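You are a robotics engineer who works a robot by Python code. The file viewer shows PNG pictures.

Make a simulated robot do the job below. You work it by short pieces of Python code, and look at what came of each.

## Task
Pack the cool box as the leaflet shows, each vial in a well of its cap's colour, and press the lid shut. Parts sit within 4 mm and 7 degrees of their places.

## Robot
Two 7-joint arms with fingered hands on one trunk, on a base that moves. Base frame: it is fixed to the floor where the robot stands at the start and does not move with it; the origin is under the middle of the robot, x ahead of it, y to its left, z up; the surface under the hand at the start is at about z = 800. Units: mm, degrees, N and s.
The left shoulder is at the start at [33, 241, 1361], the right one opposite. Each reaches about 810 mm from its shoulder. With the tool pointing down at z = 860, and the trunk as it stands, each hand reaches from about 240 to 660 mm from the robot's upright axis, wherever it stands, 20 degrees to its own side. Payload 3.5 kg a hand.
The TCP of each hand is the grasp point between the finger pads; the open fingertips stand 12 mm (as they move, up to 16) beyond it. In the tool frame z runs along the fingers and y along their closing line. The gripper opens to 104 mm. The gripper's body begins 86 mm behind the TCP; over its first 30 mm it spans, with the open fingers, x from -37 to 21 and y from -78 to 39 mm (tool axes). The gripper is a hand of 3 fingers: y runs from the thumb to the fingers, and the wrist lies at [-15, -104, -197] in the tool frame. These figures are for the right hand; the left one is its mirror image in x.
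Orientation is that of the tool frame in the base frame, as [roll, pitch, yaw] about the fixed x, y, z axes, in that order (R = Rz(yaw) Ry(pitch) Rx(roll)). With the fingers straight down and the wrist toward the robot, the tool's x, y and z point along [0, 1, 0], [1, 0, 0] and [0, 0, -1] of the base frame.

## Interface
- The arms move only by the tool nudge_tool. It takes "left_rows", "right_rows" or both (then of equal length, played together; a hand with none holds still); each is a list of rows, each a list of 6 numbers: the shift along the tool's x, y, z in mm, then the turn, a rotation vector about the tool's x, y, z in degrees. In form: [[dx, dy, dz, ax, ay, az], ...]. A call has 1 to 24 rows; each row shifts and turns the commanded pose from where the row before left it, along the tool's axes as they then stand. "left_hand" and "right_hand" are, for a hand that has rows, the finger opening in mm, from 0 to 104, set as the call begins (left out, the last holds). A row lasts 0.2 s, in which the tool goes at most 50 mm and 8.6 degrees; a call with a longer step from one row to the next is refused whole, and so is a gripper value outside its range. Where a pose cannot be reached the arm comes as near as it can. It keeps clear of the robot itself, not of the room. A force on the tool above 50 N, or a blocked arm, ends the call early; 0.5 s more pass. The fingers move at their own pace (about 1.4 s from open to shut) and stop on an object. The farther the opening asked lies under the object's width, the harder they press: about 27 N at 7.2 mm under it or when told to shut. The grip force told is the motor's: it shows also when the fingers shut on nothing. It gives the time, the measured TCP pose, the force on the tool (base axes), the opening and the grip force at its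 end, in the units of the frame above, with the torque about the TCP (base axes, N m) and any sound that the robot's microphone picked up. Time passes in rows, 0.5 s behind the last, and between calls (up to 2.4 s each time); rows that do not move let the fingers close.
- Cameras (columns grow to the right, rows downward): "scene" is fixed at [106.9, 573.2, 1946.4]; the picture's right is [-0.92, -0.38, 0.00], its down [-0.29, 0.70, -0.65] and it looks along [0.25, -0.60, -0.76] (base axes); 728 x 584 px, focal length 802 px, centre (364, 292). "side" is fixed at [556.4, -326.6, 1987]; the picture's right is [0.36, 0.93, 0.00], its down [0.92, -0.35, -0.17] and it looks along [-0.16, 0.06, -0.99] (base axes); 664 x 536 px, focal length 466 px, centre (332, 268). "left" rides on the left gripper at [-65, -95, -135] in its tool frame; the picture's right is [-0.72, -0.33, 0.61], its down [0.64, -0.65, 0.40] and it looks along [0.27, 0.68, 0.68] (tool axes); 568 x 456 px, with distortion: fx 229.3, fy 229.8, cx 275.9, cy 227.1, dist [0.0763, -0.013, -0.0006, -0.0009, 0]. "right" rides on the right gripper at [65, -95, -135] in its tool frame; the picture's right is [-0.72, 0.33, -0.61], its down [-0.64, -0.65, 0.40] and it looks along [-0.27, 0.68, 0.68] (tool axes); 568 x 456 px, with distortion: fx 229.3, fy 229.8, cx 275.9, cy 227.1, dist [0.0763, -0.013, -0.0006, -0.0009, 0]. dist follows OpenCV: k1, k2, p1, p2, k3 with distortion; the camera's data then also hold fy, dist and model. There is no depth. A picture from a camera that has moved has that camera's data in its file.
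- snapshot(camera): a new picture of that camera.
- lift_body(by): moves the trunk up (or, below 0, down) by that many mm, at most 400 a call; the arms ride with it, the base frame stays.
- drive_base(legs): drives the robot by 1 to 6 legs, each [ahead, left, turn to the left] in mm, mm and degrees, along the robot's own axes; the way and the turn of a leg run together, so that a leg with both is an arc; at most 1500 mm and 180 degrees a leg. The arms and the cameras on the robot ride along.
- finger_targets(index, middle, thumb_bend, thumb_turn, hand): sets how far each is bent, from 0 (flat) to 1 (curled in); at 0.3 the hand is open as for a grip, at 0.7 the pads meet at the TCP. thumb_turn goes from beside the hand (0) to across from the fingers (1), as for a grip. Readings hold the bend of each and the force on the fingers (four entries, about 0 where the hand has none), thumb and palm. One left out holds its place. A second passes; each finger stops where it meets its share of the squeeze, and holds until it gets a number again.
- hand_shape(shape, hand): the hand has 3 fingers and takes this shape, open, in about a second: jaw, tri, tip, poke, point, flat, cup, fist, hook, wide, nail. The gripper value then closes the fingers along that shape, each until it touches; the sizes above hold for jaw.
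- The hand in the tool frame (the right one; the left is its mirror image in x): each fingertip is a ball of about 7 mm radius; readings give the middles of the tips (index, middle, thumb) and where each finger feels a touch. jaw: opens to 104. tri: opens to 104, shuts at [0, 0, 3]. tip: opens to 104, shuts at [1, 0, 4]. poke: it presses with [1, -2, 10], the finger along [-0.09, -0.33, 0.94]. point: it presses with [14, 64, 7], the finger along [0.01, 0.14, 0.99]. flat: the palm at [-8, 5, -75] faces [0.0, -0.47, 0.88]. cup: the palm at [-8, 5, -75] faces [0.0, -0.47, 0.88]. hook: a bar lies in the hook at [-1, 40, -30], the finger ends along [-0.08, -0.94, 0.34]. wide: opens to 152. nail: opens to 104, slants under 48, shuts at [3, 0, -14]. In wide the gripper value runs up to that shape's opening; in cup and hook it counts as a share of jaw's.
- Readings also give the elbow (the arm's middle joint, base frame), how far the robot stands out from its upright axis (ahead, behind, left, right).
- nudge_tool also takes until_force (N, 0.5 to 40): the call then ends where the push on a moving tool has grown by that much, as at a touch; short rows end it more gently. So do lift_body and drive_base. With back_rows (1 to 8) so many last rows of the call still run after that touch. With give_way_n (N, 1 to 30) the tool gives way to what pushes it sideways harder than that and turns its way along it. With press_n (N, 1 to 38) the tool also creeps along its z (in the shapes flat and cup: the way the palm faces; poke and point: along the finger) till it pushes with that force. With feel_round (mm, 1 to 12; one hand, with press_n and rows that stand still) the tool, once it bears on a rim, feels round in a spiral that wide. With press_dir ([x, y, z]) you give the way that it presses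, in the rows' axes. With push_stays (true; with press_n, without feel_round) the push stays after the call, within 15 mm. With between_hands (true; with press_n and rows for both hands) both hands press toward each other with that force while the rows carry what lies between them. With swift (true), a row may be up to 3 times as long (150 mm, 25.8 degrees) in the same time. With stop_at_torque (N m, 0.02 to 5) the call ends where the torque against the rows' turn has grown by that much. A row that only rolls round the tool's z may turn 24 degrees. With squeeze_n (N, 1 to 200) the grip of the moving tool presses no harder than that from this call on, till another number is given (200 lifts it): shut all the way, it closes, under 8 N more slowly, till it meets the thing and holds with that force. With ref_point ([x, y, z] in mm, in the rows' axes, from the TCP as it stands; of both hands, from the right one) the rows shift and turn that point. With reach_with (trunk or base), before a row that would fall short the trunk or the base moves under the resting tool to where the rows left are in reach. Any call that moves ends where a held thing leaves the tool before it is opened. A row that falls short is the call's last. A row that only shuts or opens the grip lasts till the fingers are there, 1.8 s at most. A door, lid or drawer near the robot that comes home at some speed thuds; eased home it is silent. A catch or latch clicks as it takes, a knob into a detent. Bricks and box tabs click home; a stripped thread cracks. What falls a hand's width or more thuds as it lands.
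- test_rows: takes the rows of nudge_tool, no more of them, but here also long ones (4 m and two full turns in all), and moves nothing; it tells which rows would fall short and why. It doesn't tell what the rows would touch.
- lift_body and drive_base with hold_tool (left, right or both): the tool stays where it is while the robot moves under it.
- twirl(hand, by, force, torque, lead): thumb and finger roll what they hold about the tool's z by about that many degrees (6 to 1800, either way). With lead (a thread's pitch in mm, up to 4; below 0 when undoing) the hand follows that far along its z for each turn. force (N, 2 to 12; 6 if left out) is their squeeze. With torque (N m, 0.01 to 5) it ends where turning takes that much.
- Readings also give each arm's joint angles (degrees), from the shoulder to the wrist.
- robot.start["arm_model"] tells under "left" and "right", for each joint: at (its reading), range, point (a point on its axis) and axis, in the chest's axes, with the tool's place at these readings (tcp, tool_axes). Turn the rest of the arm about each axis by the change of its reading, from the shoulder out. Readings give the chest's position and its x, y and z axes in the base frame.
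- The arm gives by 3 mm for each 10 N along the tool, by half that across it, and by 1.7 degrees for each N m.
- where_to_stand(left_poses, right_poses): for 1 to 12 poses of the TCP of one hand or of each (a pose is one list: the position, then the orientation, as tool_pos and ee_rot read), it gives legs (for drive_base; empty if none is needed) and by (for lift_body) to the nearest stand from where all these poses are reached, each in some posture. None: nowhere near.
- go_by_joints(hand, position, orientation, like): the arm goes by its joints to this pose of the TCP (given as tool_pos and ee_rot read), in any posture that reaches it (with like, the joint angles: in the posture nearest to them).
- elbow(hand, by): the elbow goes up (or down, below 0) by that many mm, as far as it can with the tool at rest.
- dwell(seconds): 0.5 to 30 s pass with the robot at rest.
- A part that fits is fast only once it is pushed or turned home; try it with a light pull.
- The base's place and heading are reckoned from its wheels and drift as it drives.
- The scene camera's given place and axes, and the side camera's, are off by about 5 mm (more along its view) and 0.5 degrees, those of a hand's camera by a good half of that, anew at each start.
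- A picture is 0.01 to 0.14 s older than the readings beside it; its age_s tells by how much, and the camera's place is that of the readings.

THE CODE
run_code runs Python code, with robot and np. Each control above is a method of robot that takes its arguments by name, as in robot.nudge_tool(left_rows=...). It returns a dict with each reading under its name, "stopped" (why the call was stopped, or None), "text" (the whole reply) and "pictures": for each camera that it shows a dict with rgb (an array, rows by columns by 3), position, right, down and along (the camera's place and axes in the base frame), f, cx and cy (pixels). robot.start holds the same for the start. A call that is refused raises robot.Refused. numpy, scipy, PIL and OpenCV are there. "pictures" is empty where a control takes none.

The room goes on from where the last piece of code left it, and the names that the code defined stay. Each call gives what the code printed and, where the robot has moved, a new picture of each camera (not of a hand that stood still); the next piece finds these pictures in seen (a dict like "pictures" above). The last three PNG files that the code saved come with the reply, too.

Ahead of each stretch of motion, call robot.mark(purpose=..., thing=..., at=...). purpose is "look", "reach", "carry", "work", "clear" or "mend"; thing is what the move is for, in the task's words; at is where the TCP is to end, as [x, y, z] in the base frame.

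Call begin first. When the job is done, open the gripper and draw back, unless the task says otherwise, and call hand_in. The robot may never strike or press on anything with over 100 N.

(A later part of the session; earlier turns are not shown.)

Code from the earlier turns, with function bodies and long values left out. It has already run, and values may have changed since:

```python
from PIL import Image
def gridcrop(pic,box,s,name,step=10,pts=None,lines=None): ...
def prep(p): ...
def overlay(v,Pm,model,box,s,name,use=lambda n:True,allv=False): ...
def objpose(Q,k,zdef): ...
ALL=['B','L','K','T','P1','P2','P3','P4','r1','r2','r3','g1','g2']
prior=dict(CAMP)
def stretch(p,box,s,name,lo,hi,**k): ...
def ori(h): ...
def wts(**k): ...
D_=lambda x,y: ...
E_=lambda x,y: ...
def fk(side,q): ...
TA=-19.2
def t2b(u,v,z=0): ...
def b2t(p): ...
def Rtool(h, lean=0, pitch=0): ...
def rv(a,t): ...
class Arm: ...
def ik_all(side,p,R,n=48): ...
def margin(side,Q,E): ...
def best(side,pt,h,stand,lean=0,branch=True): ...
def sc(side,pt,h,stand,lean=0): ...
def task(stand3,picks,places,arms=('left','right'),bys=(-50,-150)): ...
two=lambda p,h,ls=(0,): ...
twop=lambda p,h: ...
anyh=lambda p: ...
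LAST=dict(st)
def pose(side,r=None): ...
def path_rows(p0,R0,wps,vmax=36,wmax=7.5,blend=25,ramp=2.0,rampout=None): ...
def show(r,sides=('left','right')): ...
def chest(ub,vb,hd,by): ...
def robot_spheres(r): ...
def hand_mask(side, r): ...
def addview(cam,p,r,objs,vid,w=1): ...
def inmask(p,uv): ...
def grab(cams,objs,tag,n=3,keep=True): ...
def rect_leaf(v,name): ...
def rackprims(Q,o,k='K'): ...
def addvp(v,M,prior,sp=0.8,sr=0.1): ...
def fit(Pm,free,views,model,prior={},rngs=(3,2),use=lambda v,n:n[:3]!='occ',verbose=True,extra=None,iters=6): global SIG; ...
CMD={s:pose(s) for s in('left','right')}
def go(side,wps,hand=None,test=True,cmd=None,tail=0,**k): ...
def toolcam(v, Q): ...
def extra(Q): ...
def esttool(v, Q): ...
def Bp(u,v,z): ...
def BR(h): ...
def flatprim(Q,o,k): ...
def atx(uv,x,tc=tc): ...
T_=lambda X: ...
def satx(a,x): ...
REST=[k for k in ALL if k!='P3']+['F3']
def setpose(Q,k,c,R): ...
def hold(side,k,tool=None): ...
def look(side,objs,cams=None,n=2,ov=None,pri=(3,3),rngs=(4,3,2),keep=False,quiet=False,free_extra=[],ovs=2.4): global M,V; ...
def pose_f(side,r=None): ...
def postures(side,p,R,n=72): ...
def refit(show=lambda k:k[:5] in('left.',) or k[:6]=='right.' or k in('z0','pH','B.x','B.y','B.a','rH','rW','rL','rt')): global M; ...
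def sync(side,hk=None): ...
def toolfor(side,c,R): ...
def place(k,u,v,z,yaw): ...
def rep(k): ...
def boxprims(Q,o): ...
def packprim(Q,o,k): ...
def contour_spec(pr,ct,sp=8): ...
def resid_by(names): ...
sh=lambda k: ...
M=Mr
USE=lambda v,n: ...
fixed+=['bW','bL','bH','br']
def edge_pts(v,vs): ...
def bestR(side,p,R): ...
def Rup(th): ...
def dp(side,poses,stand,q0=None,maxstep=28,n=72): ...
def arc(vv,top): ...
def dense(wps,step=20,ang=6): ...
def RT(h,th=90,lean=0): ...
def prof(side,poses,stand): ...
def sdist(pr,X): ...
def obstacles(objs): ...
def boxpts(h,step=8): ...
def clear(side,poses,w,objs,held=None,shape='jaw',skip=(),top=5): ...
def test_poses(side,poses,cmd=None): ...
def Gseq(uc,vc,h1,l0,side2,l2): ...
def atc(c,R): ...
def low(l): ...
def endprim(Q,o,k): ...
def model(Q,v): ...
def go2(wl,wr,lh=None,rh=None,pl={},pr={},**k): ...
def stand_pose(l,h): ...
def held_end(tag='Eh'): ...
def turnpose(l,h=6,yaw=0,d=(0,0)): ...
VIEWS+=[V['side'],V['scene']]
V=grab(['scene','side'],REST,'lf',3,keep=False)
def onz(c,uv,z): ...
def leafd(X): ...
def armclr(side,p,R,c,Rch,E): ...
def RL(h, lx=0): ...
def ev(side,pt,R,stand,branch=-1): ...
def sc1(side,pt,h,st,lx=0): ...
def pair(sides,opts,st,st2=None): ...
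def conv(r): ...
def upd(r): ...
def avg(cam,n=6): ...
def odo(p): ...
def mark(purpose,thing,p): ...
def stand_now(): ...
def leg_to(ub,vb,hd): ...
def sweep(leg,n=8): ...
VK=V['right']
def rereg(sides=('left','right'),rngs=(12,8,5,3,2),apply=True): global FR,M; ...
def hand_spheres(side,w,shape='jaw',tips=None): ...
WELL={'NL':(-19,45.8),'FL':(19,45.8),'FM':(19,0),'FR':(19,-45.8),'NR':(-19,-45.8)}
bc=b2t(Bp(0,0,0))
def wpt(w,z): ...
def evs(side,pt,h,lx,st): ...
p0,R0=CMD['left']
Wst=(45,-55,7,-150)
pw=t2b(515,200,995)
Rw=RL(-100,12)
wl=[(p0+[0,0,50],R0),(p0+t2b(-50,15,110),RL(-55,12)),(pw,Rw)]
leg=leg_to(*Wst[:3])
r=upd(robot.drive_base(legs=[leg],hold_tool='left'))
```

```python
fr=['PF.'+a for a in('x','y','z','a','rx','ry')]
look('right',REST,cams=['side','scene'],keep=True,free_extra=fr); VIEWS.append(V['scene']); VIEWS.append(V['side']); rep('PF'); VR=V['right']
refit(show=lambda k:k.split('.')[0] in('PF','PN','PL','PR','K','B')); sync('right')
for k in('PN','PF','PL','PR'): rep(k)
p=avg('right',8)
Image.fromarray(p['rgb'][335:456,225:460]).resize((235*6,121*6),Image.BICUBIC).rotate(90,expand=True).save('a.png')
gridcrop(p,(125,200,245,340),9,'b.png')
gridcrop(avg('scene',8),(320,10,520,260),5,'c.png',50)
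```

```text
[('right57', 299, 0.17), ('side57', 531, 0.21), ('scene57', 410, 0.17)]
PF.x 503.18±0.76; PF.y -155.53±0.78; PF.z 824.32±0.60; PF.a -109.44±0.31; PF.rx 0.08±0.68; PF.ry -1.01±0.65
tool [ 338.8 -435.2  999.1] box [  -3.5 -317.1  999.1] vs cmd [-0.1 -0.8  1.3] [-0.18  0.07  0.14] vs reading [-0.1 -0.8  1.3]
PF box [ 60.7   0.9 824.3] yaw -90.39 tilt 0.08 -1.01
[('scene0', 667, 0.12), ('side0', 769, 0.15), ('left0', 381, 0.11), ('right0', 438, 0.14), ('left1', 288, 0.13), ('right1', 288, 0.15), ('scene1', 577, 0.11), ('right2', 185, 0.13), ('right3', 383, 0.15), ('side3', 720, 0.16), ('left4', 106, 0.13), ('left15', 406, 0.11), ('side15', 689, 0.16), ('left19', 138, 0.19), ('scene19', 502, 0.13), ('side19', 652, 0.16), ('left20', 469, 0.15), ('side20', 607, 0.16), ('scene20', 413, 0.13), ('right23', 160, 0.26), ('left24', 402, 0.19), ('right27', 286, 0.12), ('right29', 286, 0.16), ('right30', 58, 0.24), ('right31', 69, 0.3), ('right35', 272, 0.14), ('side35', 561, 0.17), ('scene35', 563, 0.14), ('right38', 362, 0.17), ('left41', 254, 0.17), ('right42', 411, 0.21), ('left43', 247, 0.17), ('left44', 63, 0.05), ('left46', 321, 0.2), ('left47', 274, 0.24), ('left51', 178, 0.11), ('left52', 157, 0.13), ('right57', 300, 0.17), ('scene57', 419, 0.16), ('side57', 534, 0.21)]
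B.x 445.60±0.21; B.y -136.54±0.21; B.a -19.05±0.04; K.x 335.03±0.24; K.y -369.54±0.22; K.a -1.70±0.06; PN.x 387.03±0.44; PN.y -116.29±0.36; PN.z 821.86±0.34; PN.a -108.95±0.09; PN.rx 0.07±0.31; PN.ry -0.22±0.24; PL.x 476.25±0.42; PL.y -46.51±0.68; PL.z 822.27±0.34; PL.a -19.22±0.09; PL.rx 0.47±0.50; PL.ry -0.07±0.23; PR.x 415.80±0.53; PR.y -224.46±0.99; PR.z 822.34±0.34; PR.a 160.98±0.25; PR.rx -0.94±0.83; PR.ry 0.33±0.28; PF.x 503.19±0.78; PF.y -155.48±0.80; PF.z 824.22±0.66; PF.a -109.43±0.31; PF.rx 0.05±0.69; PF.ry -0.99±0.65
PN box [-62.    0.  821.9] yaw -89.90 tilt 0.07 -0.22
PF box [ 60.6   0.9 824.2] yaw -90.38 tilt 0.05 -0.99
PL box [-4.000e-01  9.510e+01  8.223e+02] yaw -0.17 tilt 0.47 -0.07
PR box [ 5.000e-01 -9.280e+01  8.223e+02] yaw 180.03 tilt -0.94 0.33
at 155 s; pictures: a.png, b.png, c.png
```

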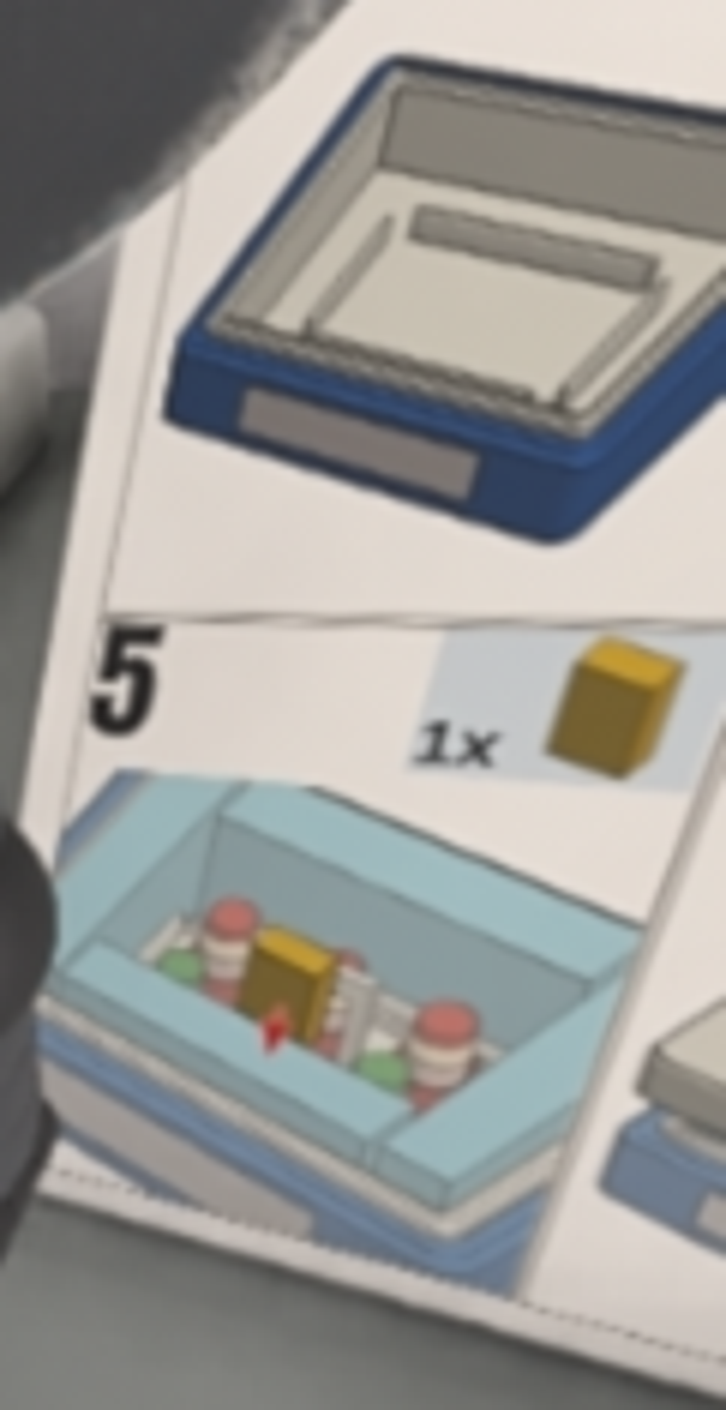

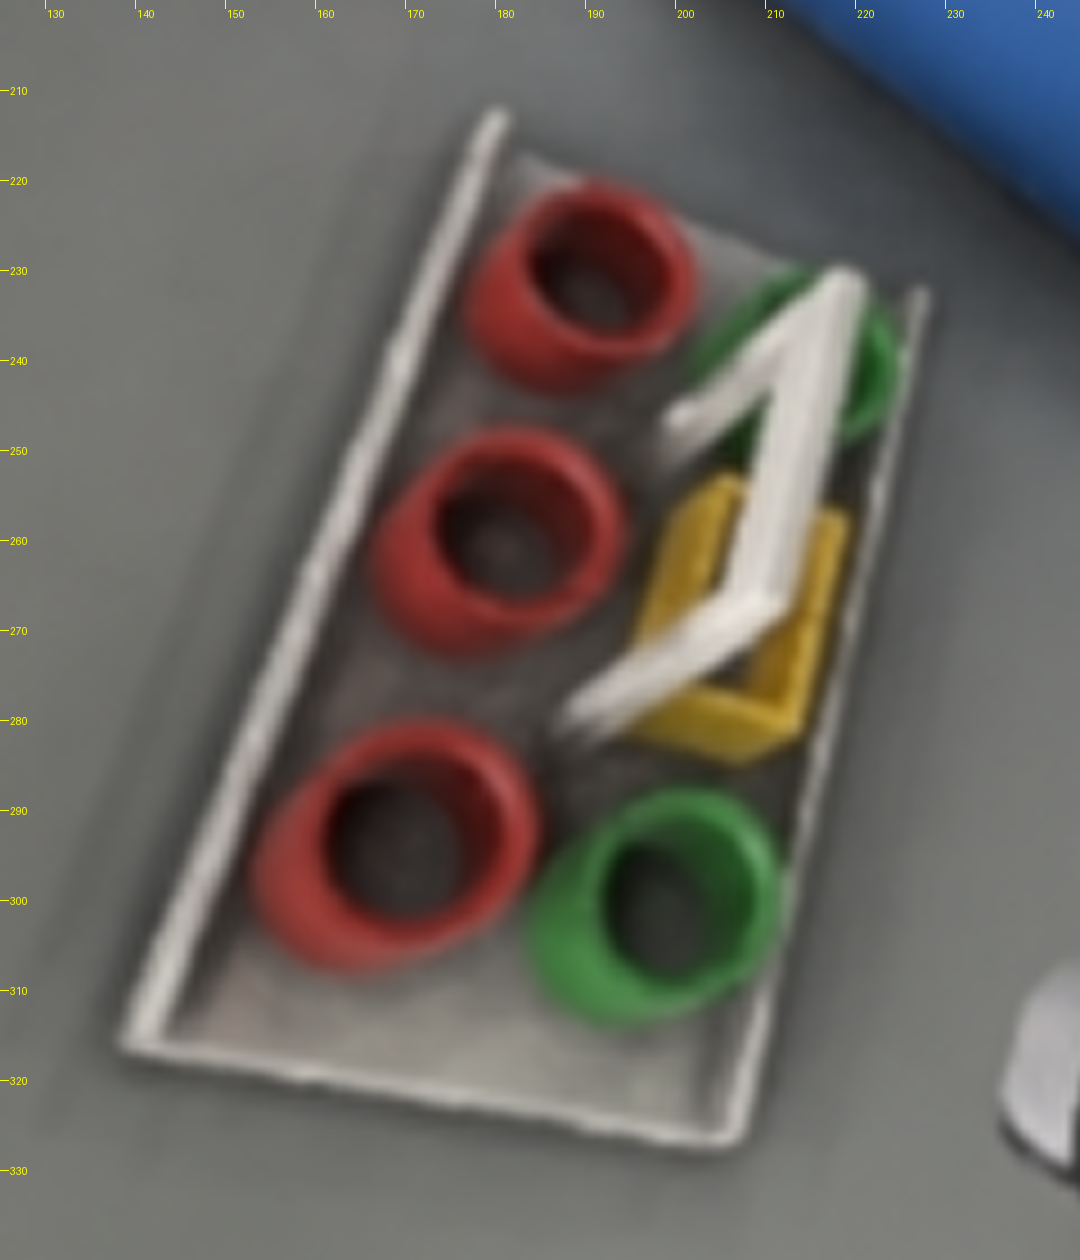

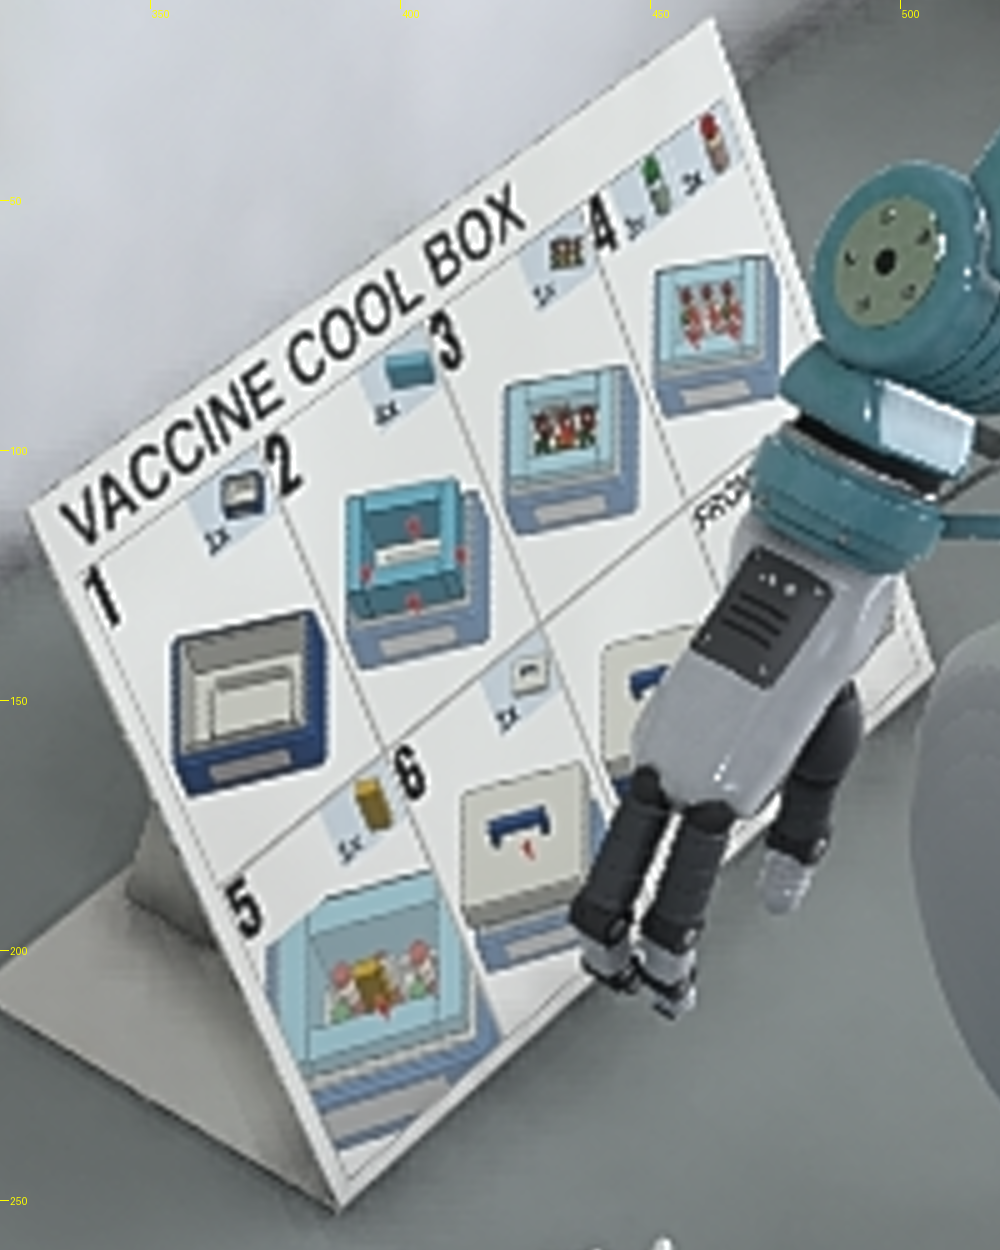

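```python
look('left',REST,keep=True,quiet=True); VL=V['left']
for a in fr: prior.pop(a,None)
prior['PF.rx']=(0,2.); prior['PF.ry']=(0,2.)
refit(show=lambda k:k.split('.')[0] in('PF',)); rep('PF')
Q=dict(M); Q.update({'PF.z':822.2,'PF.rx':0,'PF.ry':0})
Vs=[v for v in VIEWS if v['id']=='scene57'][0]
overlay(Vs,Q,model,(255,270,425,410),8,'a.png',lambda n:n[:2]=='PF')
overlay(VR,Q,model,(250,115,340,235),10,'b.png',lambda n:n[:2]=='PF')
overlay(VL,Q,model,(205,165,305,285),10,'c.png',lambda n:n[:2]=='PF')
```

```text
held in tool [ 8.4 -3.7 50.6] box frame [ 48.9 184.8 943.3] yaw -34.71 tilt 0.67 0.90 sig [np.float64(0.54), np.float64(1.1), np.float64(2.35), np.float64(2.98), np.float64(1.34), np.float64(1.11)]
[('scene0', 668, 0.12), ('side0', 766, 0.14), ('left0', 381, 0.11), ('right0', 439, 0.14), ('left1', 287, 0.13), ('right1', 287, 0.14), ('scene1', 576, 0.11), ('right2', 185, 0.13), ('right3', 383, 0.14), ('side3', 717, 0.16), ('left4', 106, 0.14), ('left15', 403, 0.11), ('side15', 685, 0.16), ('left19', 138, 0.21), ('scene19', 502, 0.13), ('side19', 650, 0.16), ('left20', 468, 0.16), ('side20', 603, 0.16), ('scene20', 413, 0.14), ('right23', 160, 0.27), ('left24', 398, 0.19), ('right27', 283, 0.11), ('right29', 283, 0.17), ('right30', 59, 0.24), ('right31', 70, 0.3), ('right35', 268, 0.14), ('side35', 560, 0.17), ('scene35', 562, 0.14), ('right38', 360, 0.18), ('left41', 251, 0.17), ('right42', 411, 0.21), ('left43', 246, 0.17), ('left44', 63, 0.06), ('left46', 322, 0.2), ('left47', 269, 0.25), ('left51', 178, 0.11), ('left52', 157, 0.14), ('right57', 296, 0.17), ('scene57', 415, 0.15), ('side57', 531, 0.21), ('left58', 369, 0.2)]
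PF.x 503.34±0.75; PF.y -155.28±0.84; PF.z 824.43±0.67; PF.a -109.34±0.25; PF.rx 0.15±0.65; PF.ry -0.75±0.67
PF box [ 60.7   1.2 824.4] yaw -90.28 tilt 0.15 -0.75
at 155 s; pictures: a.png, b.png, c.png
```

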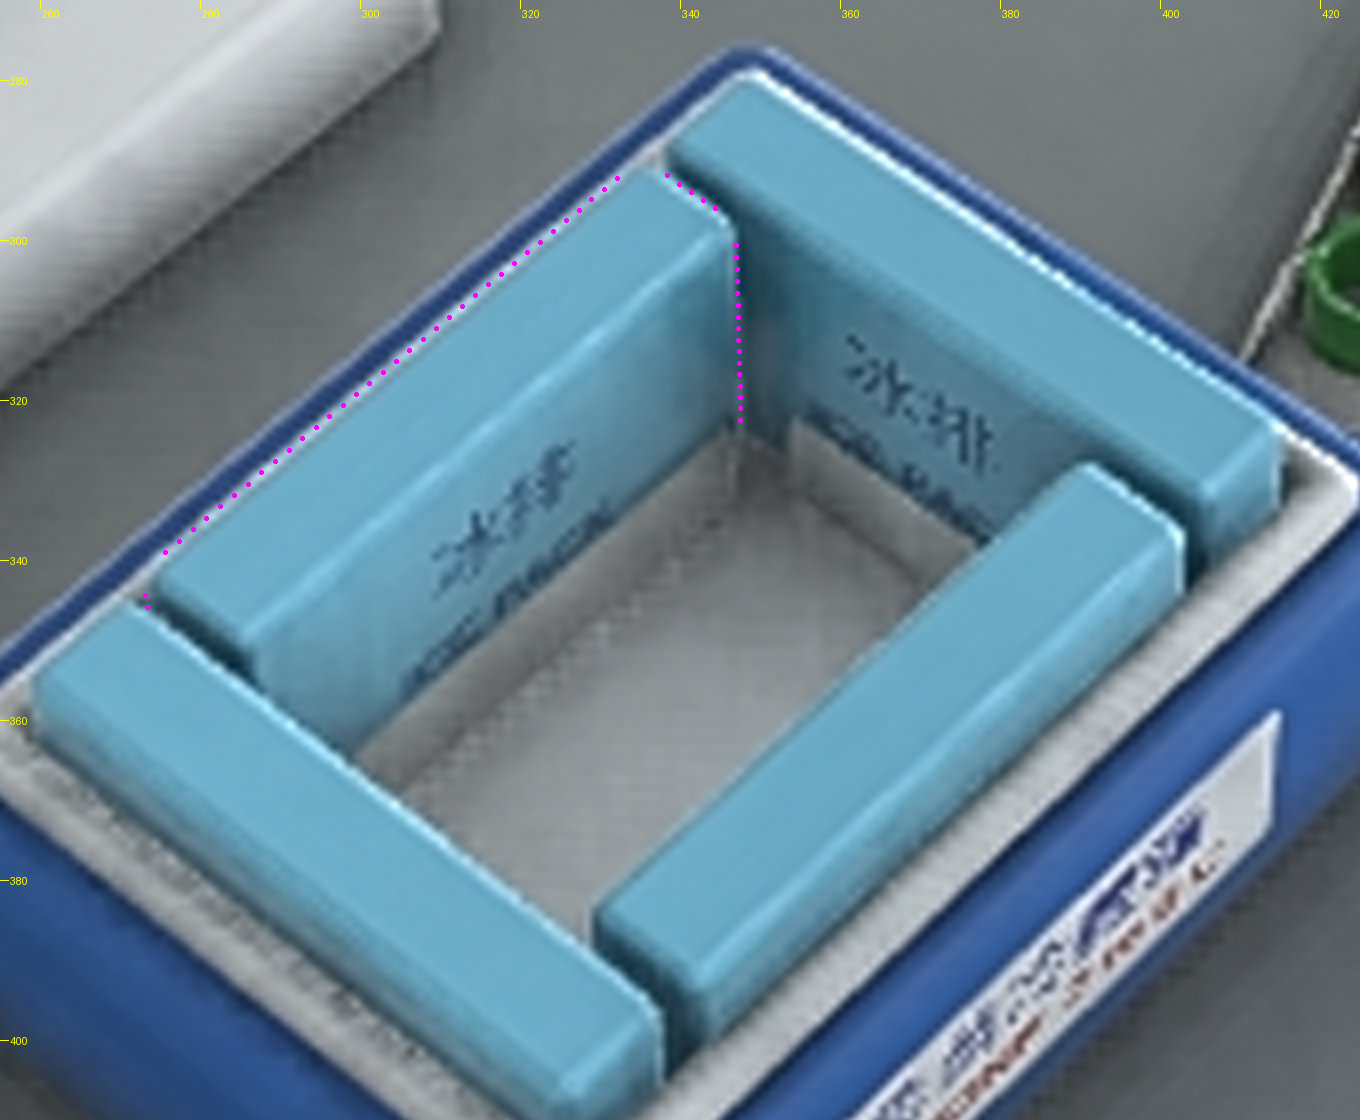

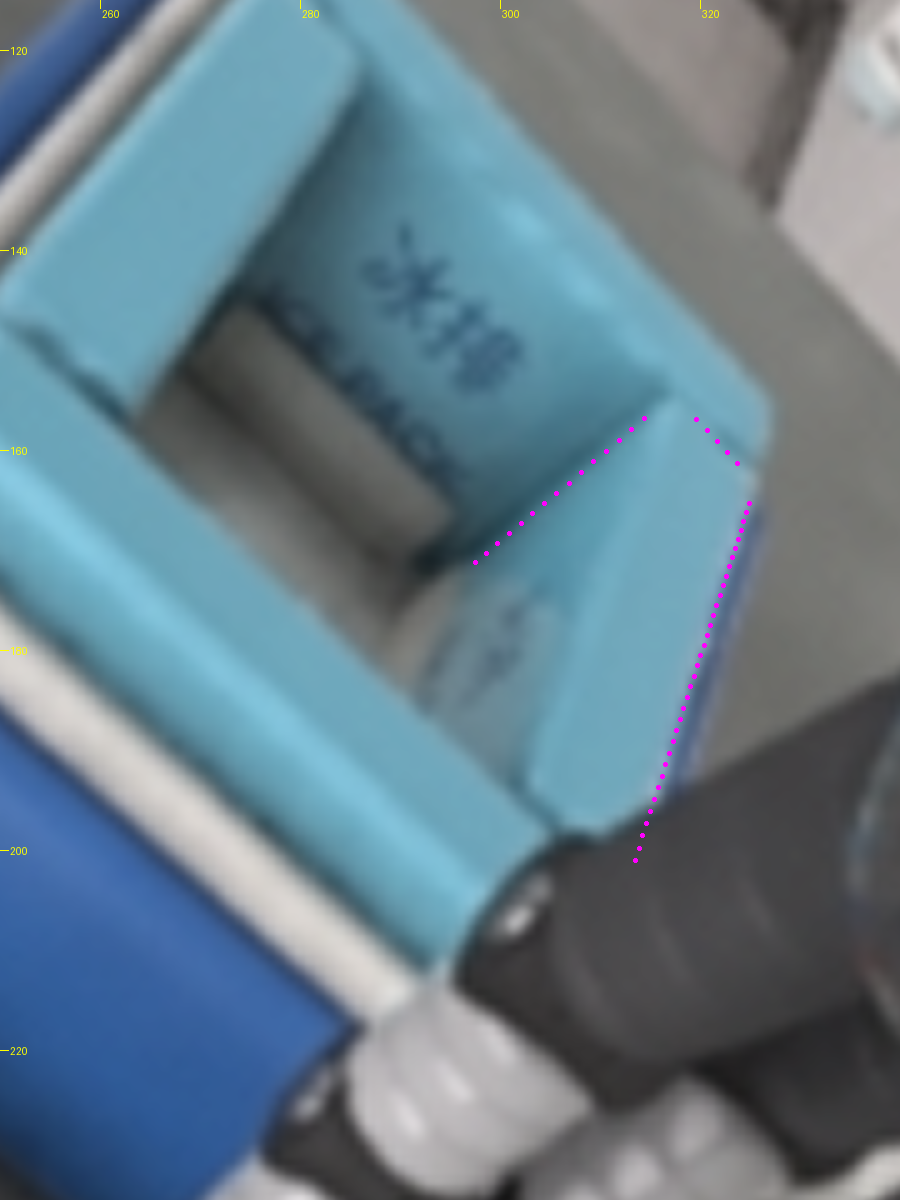

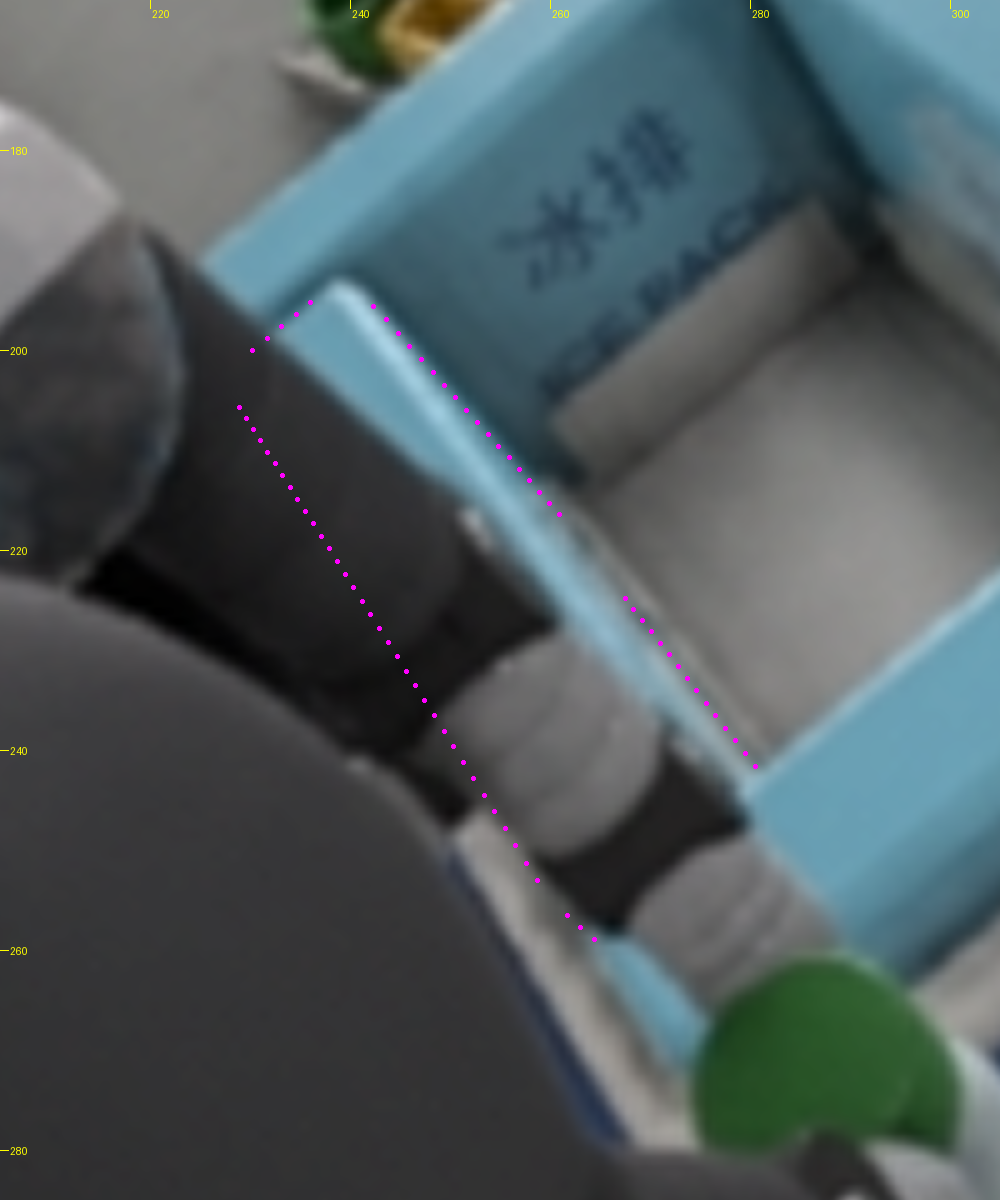

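```python
fr=place('PF',61.0,0.8,822.2,-90.2)
for a in fr: prior[a]=(M[a],0.3 if a[-1] in'xyz' and a[-2]=='.' else 0.15)
_rp=rackprims
def rackprims(Q,o,k='K'):
    _rp(Q,o,k); c,R=objpose(Q,k,Q['z0'])
    for s in(-1,1): o[k+'rail%d'%s]=('box',c+R@[s*(Q['kW']-Q['krt'])/2+Q['kox'],Q['koy'],Q['krH']/2],R,(Q['krt']/2,Q['kL']/2,Q['krH']/2),0.3,'nobot')
M.update(kW=81.,kL=149.,krt=3.,krH=13.,kox=0.,koy=0.); 
for k in('kW','kL','krt','krH','kox','koy'): prior[k]=(M[k],3 if k!='krt' else 1)
print([k for k in fixed])
Q=fit(M,['kW','kL','krt','krH','kox','koy'],[v for v in VIEWS if 'K' in v.get('objs',ALL)],model,prior,rngs=(4,3,2))
overlay(VR,Q,model,(125,200,245,340),9,'a.png',lambda n:'rail' in n)
overlay(VK,Q,model,(0,260,200,456),6,'b.png',lambda n:'rail' in n)
v41=[v for v in VIEWS if v['id']=='left41'][0]; overlay(v41,Q,model,(400,30,568,150),8,'c.png',lambda n:'rail' in n)
```

```text
['kL', 'kW', 'kT', 'bW', 'bL', 'bH', 'br']
[('scene0', 702, 0.12), ('side0', 806, 0.15), ('left0', 380, 0.11), ('right0', 463, 0.14), ('left1', 286, 0.13), ('right1', 310, 0.14), ('scene1', 604, 0.12), ('right2', 196, 0.13), ('right3', 407, 0.15), ('side3', 758, 0.16), ('left4', 106, 0.13), ('left15', 422, 0.12), ('side15', 728, 0.16), ('left19', 138, 0.2), ('scene19', 532, 0.13), ('side19', 690, 0.16), ('left20', 495, 0.17), ('side20', 644, 0.16), ('scene20', 443, 0.14), ('right23', 166, 0.25), ('left24', 421, 0.19), ('right27', 310, 0.13), ('right29', 310, 0.17), ('right30', 58, 0.24), ('right31', 69, 0.3), ('right35', 278, 0.14), ('side35', 571, 0.17), ('scene35', 590, 0.14), ('right38', 394, 0.17), ('left41', 274, 0.17), ('right42', 422, 0.2), ('left43', 270, 0.16), ('left44', 63, 0.05), ('left46', 341, 0.22), ('left47', 279, 0.26), ('left51', 178, 0.1), ('left52', 157, 0.14), ('right57',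 335, 0.16), ('scene57', 451, 0.17), ('side57', 565, 0.22), ('left58', 376, 0.21)]
kW 76.01±0.16; kL 147.76±0.46; krt -0.20±0.13; krH 13.87±0.15; kox -0.10±0.04; koy -0.38±0.23
at 155 s; pictures: a.png, b.png, c.png
```

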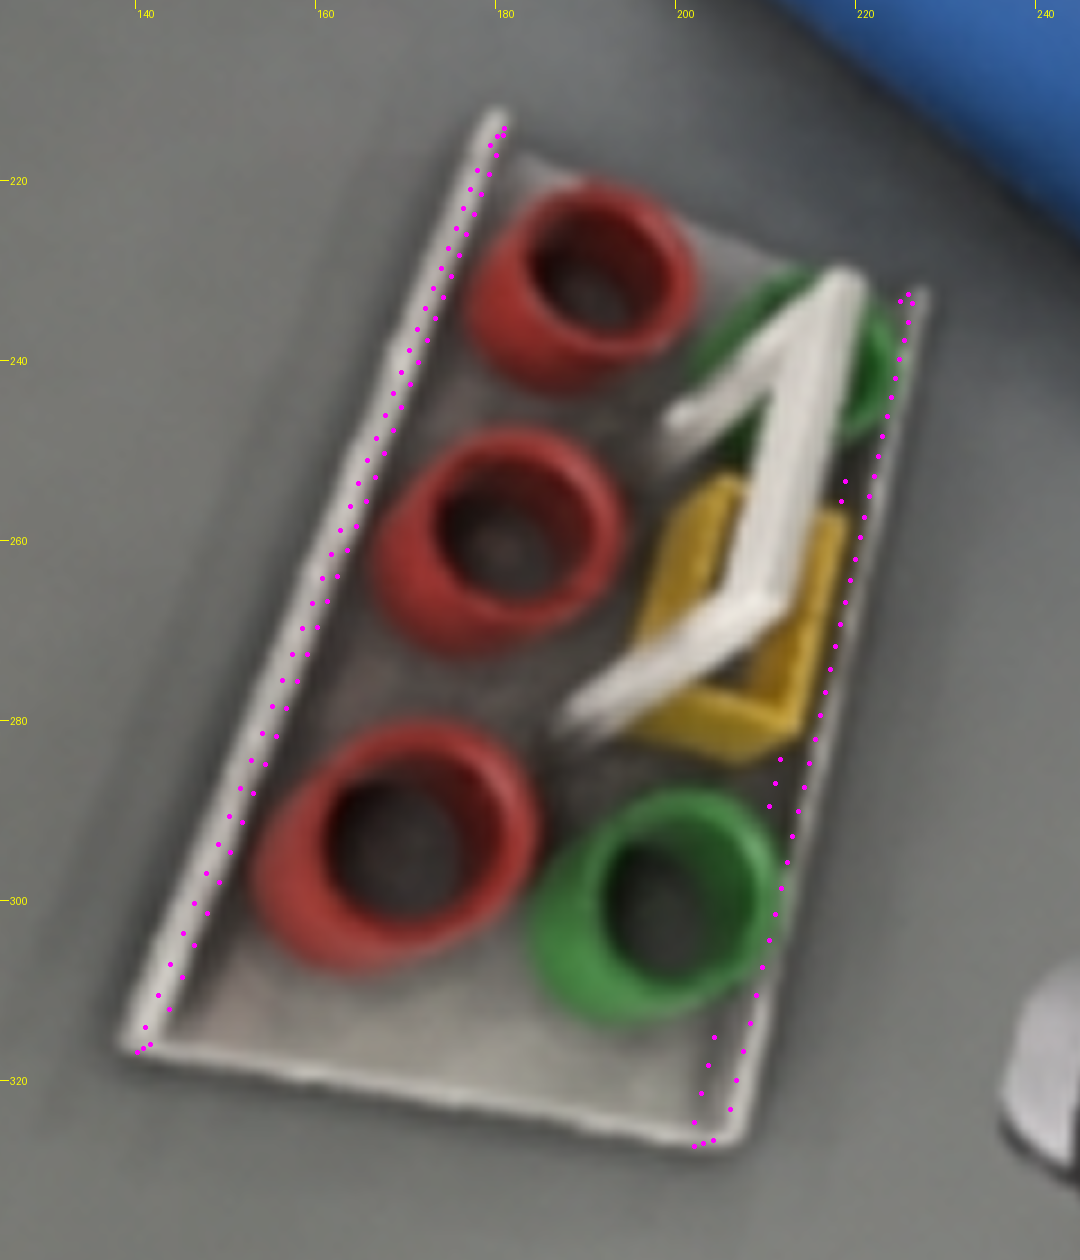

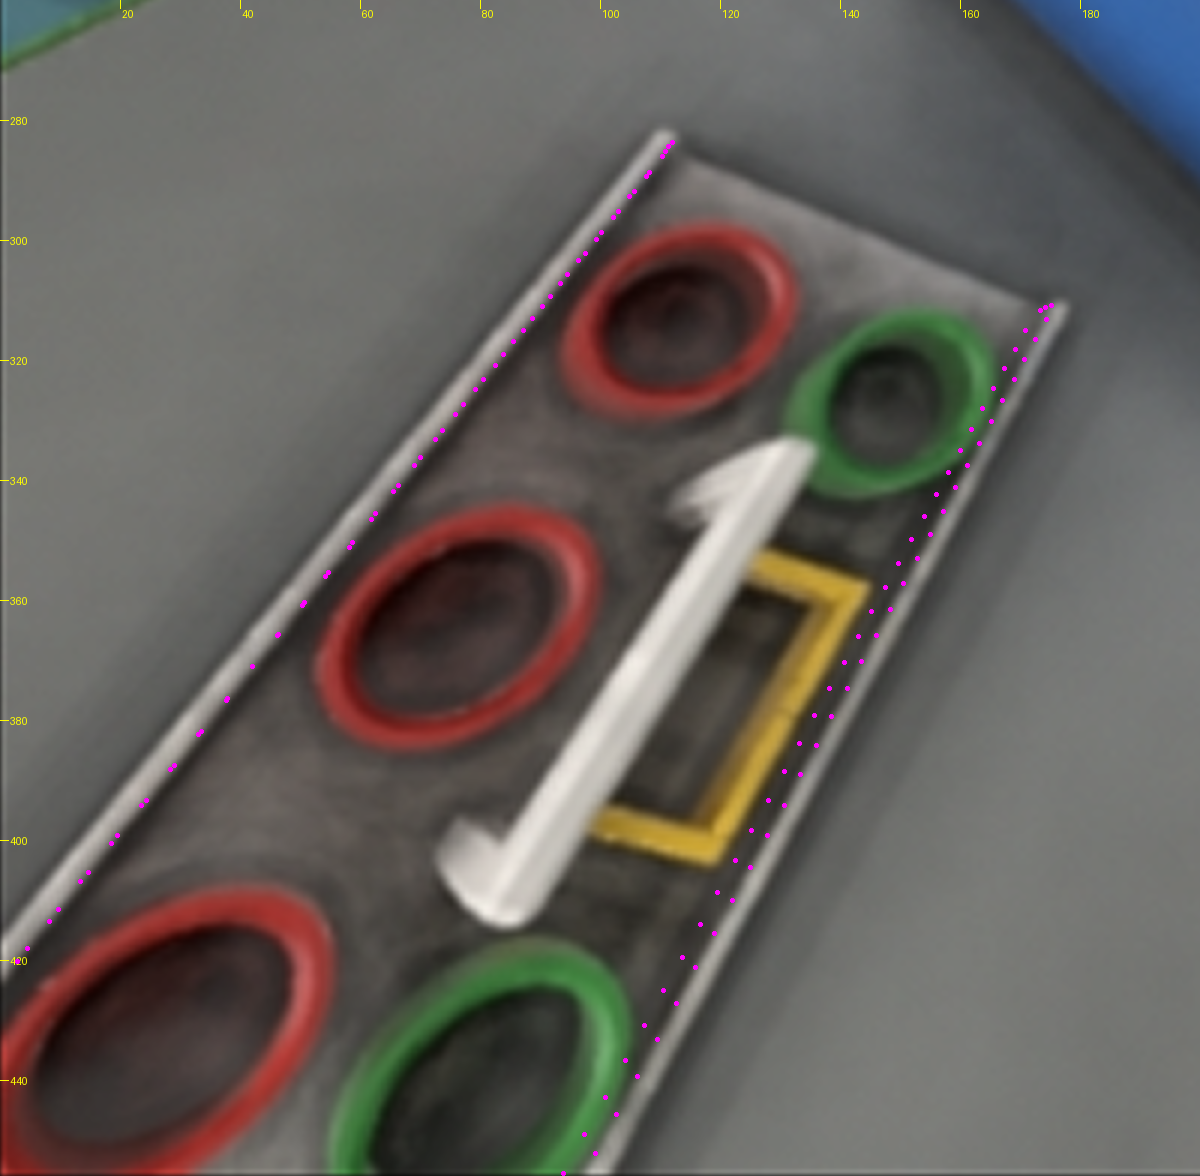

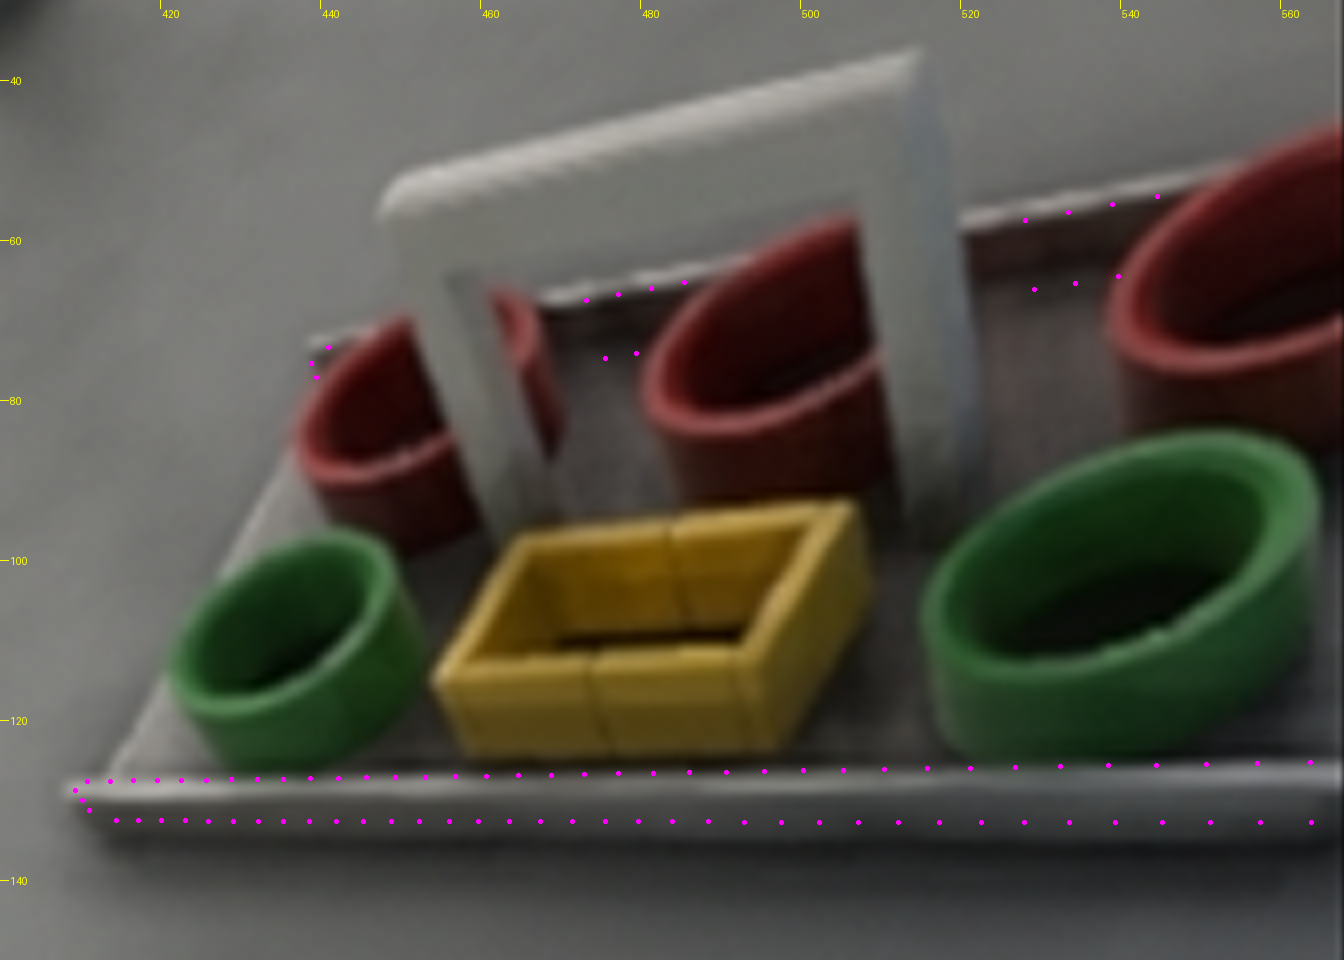

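```python
rackprims=_rp
ck=np.array([M['K.x'],M['K.y'],M['z0']]); hk=M['K.a']-TA; hb=M['B.a']-TA; p0,R0=CMD['right']; h0=np.degrees(np.arctan2(R0[1,1],R0[0,1]))-TA; print(h0,hk,hb)
def turnpath(pa,ha,pb,hb_,n=6,lx=0): return [(pa+(pb-pa)*f,RL(ha+(hb_-ha)*f,lx)) for f in np.arange(1,n+1)/n]
pg=ck+[0,0,82.5]
for h1,h2 in((hk+180,hb),(hk,hb+180),(hk+180,hb+360)):
    W_=turnpath(p0,h0,pg+[0,0,45],h1,4)+[(pg,RL(h1))]+[(pg+[0,0,120],RL(h1))]+turnpath(pg+[0,0,120],h1,Bp(0,0,1000),h2,8)+[(Bp(0,0,950),RL(h2)),(Bp(0,0,904),RL(h2))]
    print(h1,h2); test_poses('right',W_)
    b,qs=dp('right',dense([CMD['right']]+W_,20,7),None,q0=np.array(LAST['right_joint angles']),maxstep=30,n=144); print(round(b),qs[::8].round().tolist() if b>-50 else '')
    b,qs=dp('right',dense(W_[3:],20,7),None,maxstep=30,n=144); print(round(b),qs[::8].round().tolist() if b>-50 else '')
```

```text
87.92406445766213 17.5020748614165 0.14699868797881877
197.5020748614165 0.14699868797881877
right hand would fall short: row 5, 11, 12, 13, 14, 15, 16 (row 5: joint 1, 2 at its end (1 is at the shoulder); short by 33.0 mm and 0.0 degrees; another posture of the arm reaches the last pose; with reach_with the robot looks for a place from which the rows are in reach)
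-99 
15 [[109.0, 37.0, -123.0, 101.0, 123.0, -89.0, -137.0], [119.0, 37.0, -125.0, 103.0, 130.0, -92.0, -138.0], [108.0, 45.0, -106.0, 101.0, 133.0, -83.0, -97.0], [103.0, 50.0, -100.0, 115.0, 116.0, -54.0, -42.0], [132.0, 30.0, -131.0, 129.0, 61.0, -32.0, 67.0], [126.0, 5.0, -118.0, 118.0, 69.0, -70.0, 120.0]]
17.5020748614165 180.14699868797882
right hand would fall short: row 4, 6, 7, 8, 12, 13, 14, 15, 16 (row 4: joint 4 at its end (1 is at the shoulder); short by 17.0 mm and 12.0 degrees; another posture of the arm reaches the last pose; with reach_with the robot looks for a place from which the rows are in reach)
-99 
-7 [[6.0, 24.0, -2.0, 147.0, 24.0, -103.0, 15.0], [19.0, 27.0, -2.0, 150.0, 33.0, -116.0, 23.0], [33.0, 22.0, -8.0, 135.0, 60.0, -113.0, -7.0], [51.0, 12.0, -25.0, 105.0, 78.0, -116.0, -47.0], [78.0, -1.0, -57.0, 64.0, 96.0, -118.0, -96.0]]
197.5020748614165 360.1469986879788
right hand would fall short: row 5, 7, 8, 9, 10, 11, 12, 13, 14, 15, 16 (row 5: joint 1, 2 at its end (1 is at the shoulder); short by 33.0 mm and 0.0 degrees; another posture of the arm reaches the last pose; with reach_with the robot looks for a place from which the rows are in reach)
-99 
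20 [[109.0, 37.0, -123.0, 101.0, -57.0, 89.0, 43.0], [119.0, 37.0, -125.0, 103.0, -50.0, 92.0, 42.0], [125.0, 14.0, -126.0, 104.0, -57.0, 95.0, 14.0], [130.0, -1.0, -124.0, 109.0, -75.0, 86.0, -17.0], [131.0, -2.0, -121.0, 114.0, -102.0, 70.0, -50.0]]
at 155 s; pictures: scene, side
```

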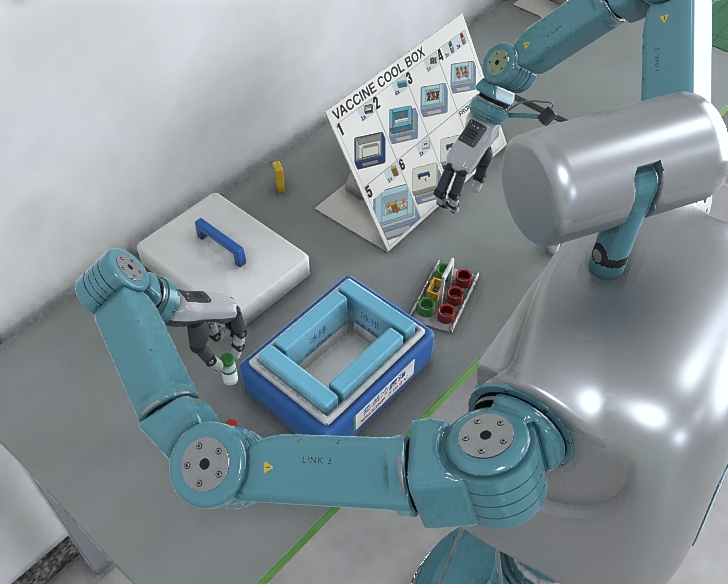

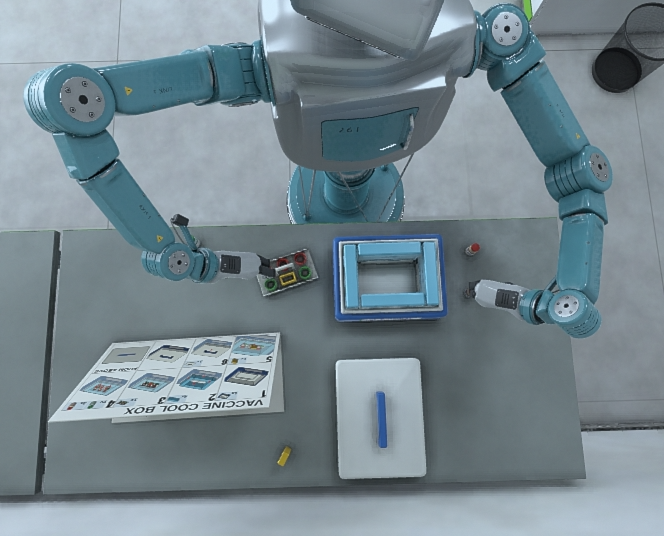

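```python
def simj(side,q0,q1,n=20,pr=True):
    Rc_=np.array(LAST['chest axes']).T; pc_=np.array(LAST['chest position']); ps=[]; cl=[]
    for f in np.linspace(0,1,n+1):
        p,R,pts,_=fk(side,q0+(q1-q0)*f); p=pc_+Rc_@p; R=Rc_@R; ps.append((p,R)); cl.append(armclr(side,p,R,pc_,Rc_,pts[3][None])[0])
    P=np.array([p for p,R in ps]); d=P[-1]-P[0]; t=np.clip((P-P[0])@d/(d@d),0,1); dev=np.linalg.norm(P-P[0]-t[:,None]*d,axis=1).max()
    if pr: print('dev',round(dev),'zmin',round(P[:,2].min()),'leaf',round(min(cl)),[b2t(p).round().tolist() for p in P[::4]])
    return ps
q0=np.array(LAST['right_joint angles']); Rc_=np.array(LAST['chest axes']).T; pc_=np.array(LAST['chest position'])
for h,z in((197.5,990),(150,990),(110,990)):
    ph=ck*[1,1,0]+[0,0,z]; Q_,E_,L=ik_all('right',Rc_.T@(ph-pc_),Rc_.T@RL(h),24); m=margin('right',Q_,E_)
    for q,e,mm in zip(Q_,E_,m):
        if mm>10 and q[5]<0: print(h,q.round(),round(mm),b2t(pc_+Rc_@e).round(),end=' '); ps=simj('right',q0,q)
```

```text
197.5 [ 120.   37. -125.  103.  131.  -93. -138.] 22 [ 399. -415. 1294.] dev 223 zmin 875 leaf 47 [[463.0, -300.0, 999.0], [580.0, -425.0, 1037.0], [591.0, -475.0, 956.0], [565.0, -354.0, 878.0], [502.0, -240.0, 898.0], [438.0, -239.0, 990.0]]
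197.5 [ 107.   42. -107.  103.  123. -103. -130.] 12 [ 400. -433. 1242.] dev 240 zmin 884 leaf 55 [[463.0, -300.0, 999.0], [588.0, -422.0, 1043.0], [596.0, -498.0, 975.0], [565.0, -403.0, 890.0], [507.0, -275.0, 902.0], [438.0, -239.0, 990.0]]
150 [ 117.   53. -120.  105.  135.  -79. -104.] 27 [ 361. -483. 1263.] dev 225 zmin 902 leaf 68 [[463.0, -300.0, 999.0], [575.0, -414.0, 1050.0], [588.0, -488.0, 994.0], [564.0, -402.0, 912.0], [508.0, -279.0, 916.0], [438.0, -239.0, 990.0]]
150 [ 97.  56. -95. 105. 126. -89. -96.] 26 [ 358. -493. 1209.] dev 239 zmin 914 leaf 70 [[463.0, -300.0, 999.0], [584.0, -404.0, 1054.0], [599.0, -496.0, 1015.0], [568.0, -440.0, 931.0], [513.0, -312.0, 922.0], [438.0, -239.0, 990.0]]
150 [ 77.  55. -68. 105. 118. -99. -89.] 16 [ 355. -489. 1153.] dev 243 zmin 922 leaf 67 [[463.0, -300.0, 999.0], [593.0, -390.0, 1055.0], [612.0, -491.0, 1027.0], [574.0, -455.0, 944.0], [513.0, -329.0, 926.0], [438.0, -239.0, 990.0]]
110 [ 106.   70. -105.  117.  123.  -64.  -66.] 27 [ 303. -539. 1222.] dev 203 zmin 953 leaf 98 [[463.0, -300.0, 999.0], [561.0, -383.0, 1058.0], [583.0, -459.0, 1042.0], [566.0, -421.0, 976.0], [518.0, -310.0, 954.0], [438.0, -239.0, 990.0]]
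110 [ 71.  69. -63. 117. 114. -76. -59.] 27 [ 299. -537. 1162.] dev 203 zmin 960 leaf 95 [[463.0, -300.0, 999.0], [571.0, -358.0, 1054.0], [602.0, -437.0, 1052.0], [578.0, -429.0, 993.0], [522.0, -332.0, 960.0], [438.0, -239.0, 990.0]]
110 [ 49.  60. -35. 117. 106. -88. -55.] 27 [ 298. -520. 1104.] dev 202 zmin 960 leaf 86 [[463.0, -300.0, 999.0], [579.0, -341.0, 1051.0], [616.0, -418.0, 1052.0], [588.0, -419.0, 995.0], [524.0, -331.0, 960.0], [438.0, -239.0, 990.0]]
110 [  40.   49.  -19.  117.   99. -101.  -52.] 14 [ 299. -488. 1053.] dev 206 zmin 959 leaf 79 [[463.0, -300.0, 999.0], [587.0, -334.0, 1052.0], [626.0, -413.0, 1053.0], [593.0, -415.0, 992.0], [522.0, -325.0, 959.0], [438.0, -239.0, 990.0]]
at 155 s; pictures: none, as the robot has not moved
```

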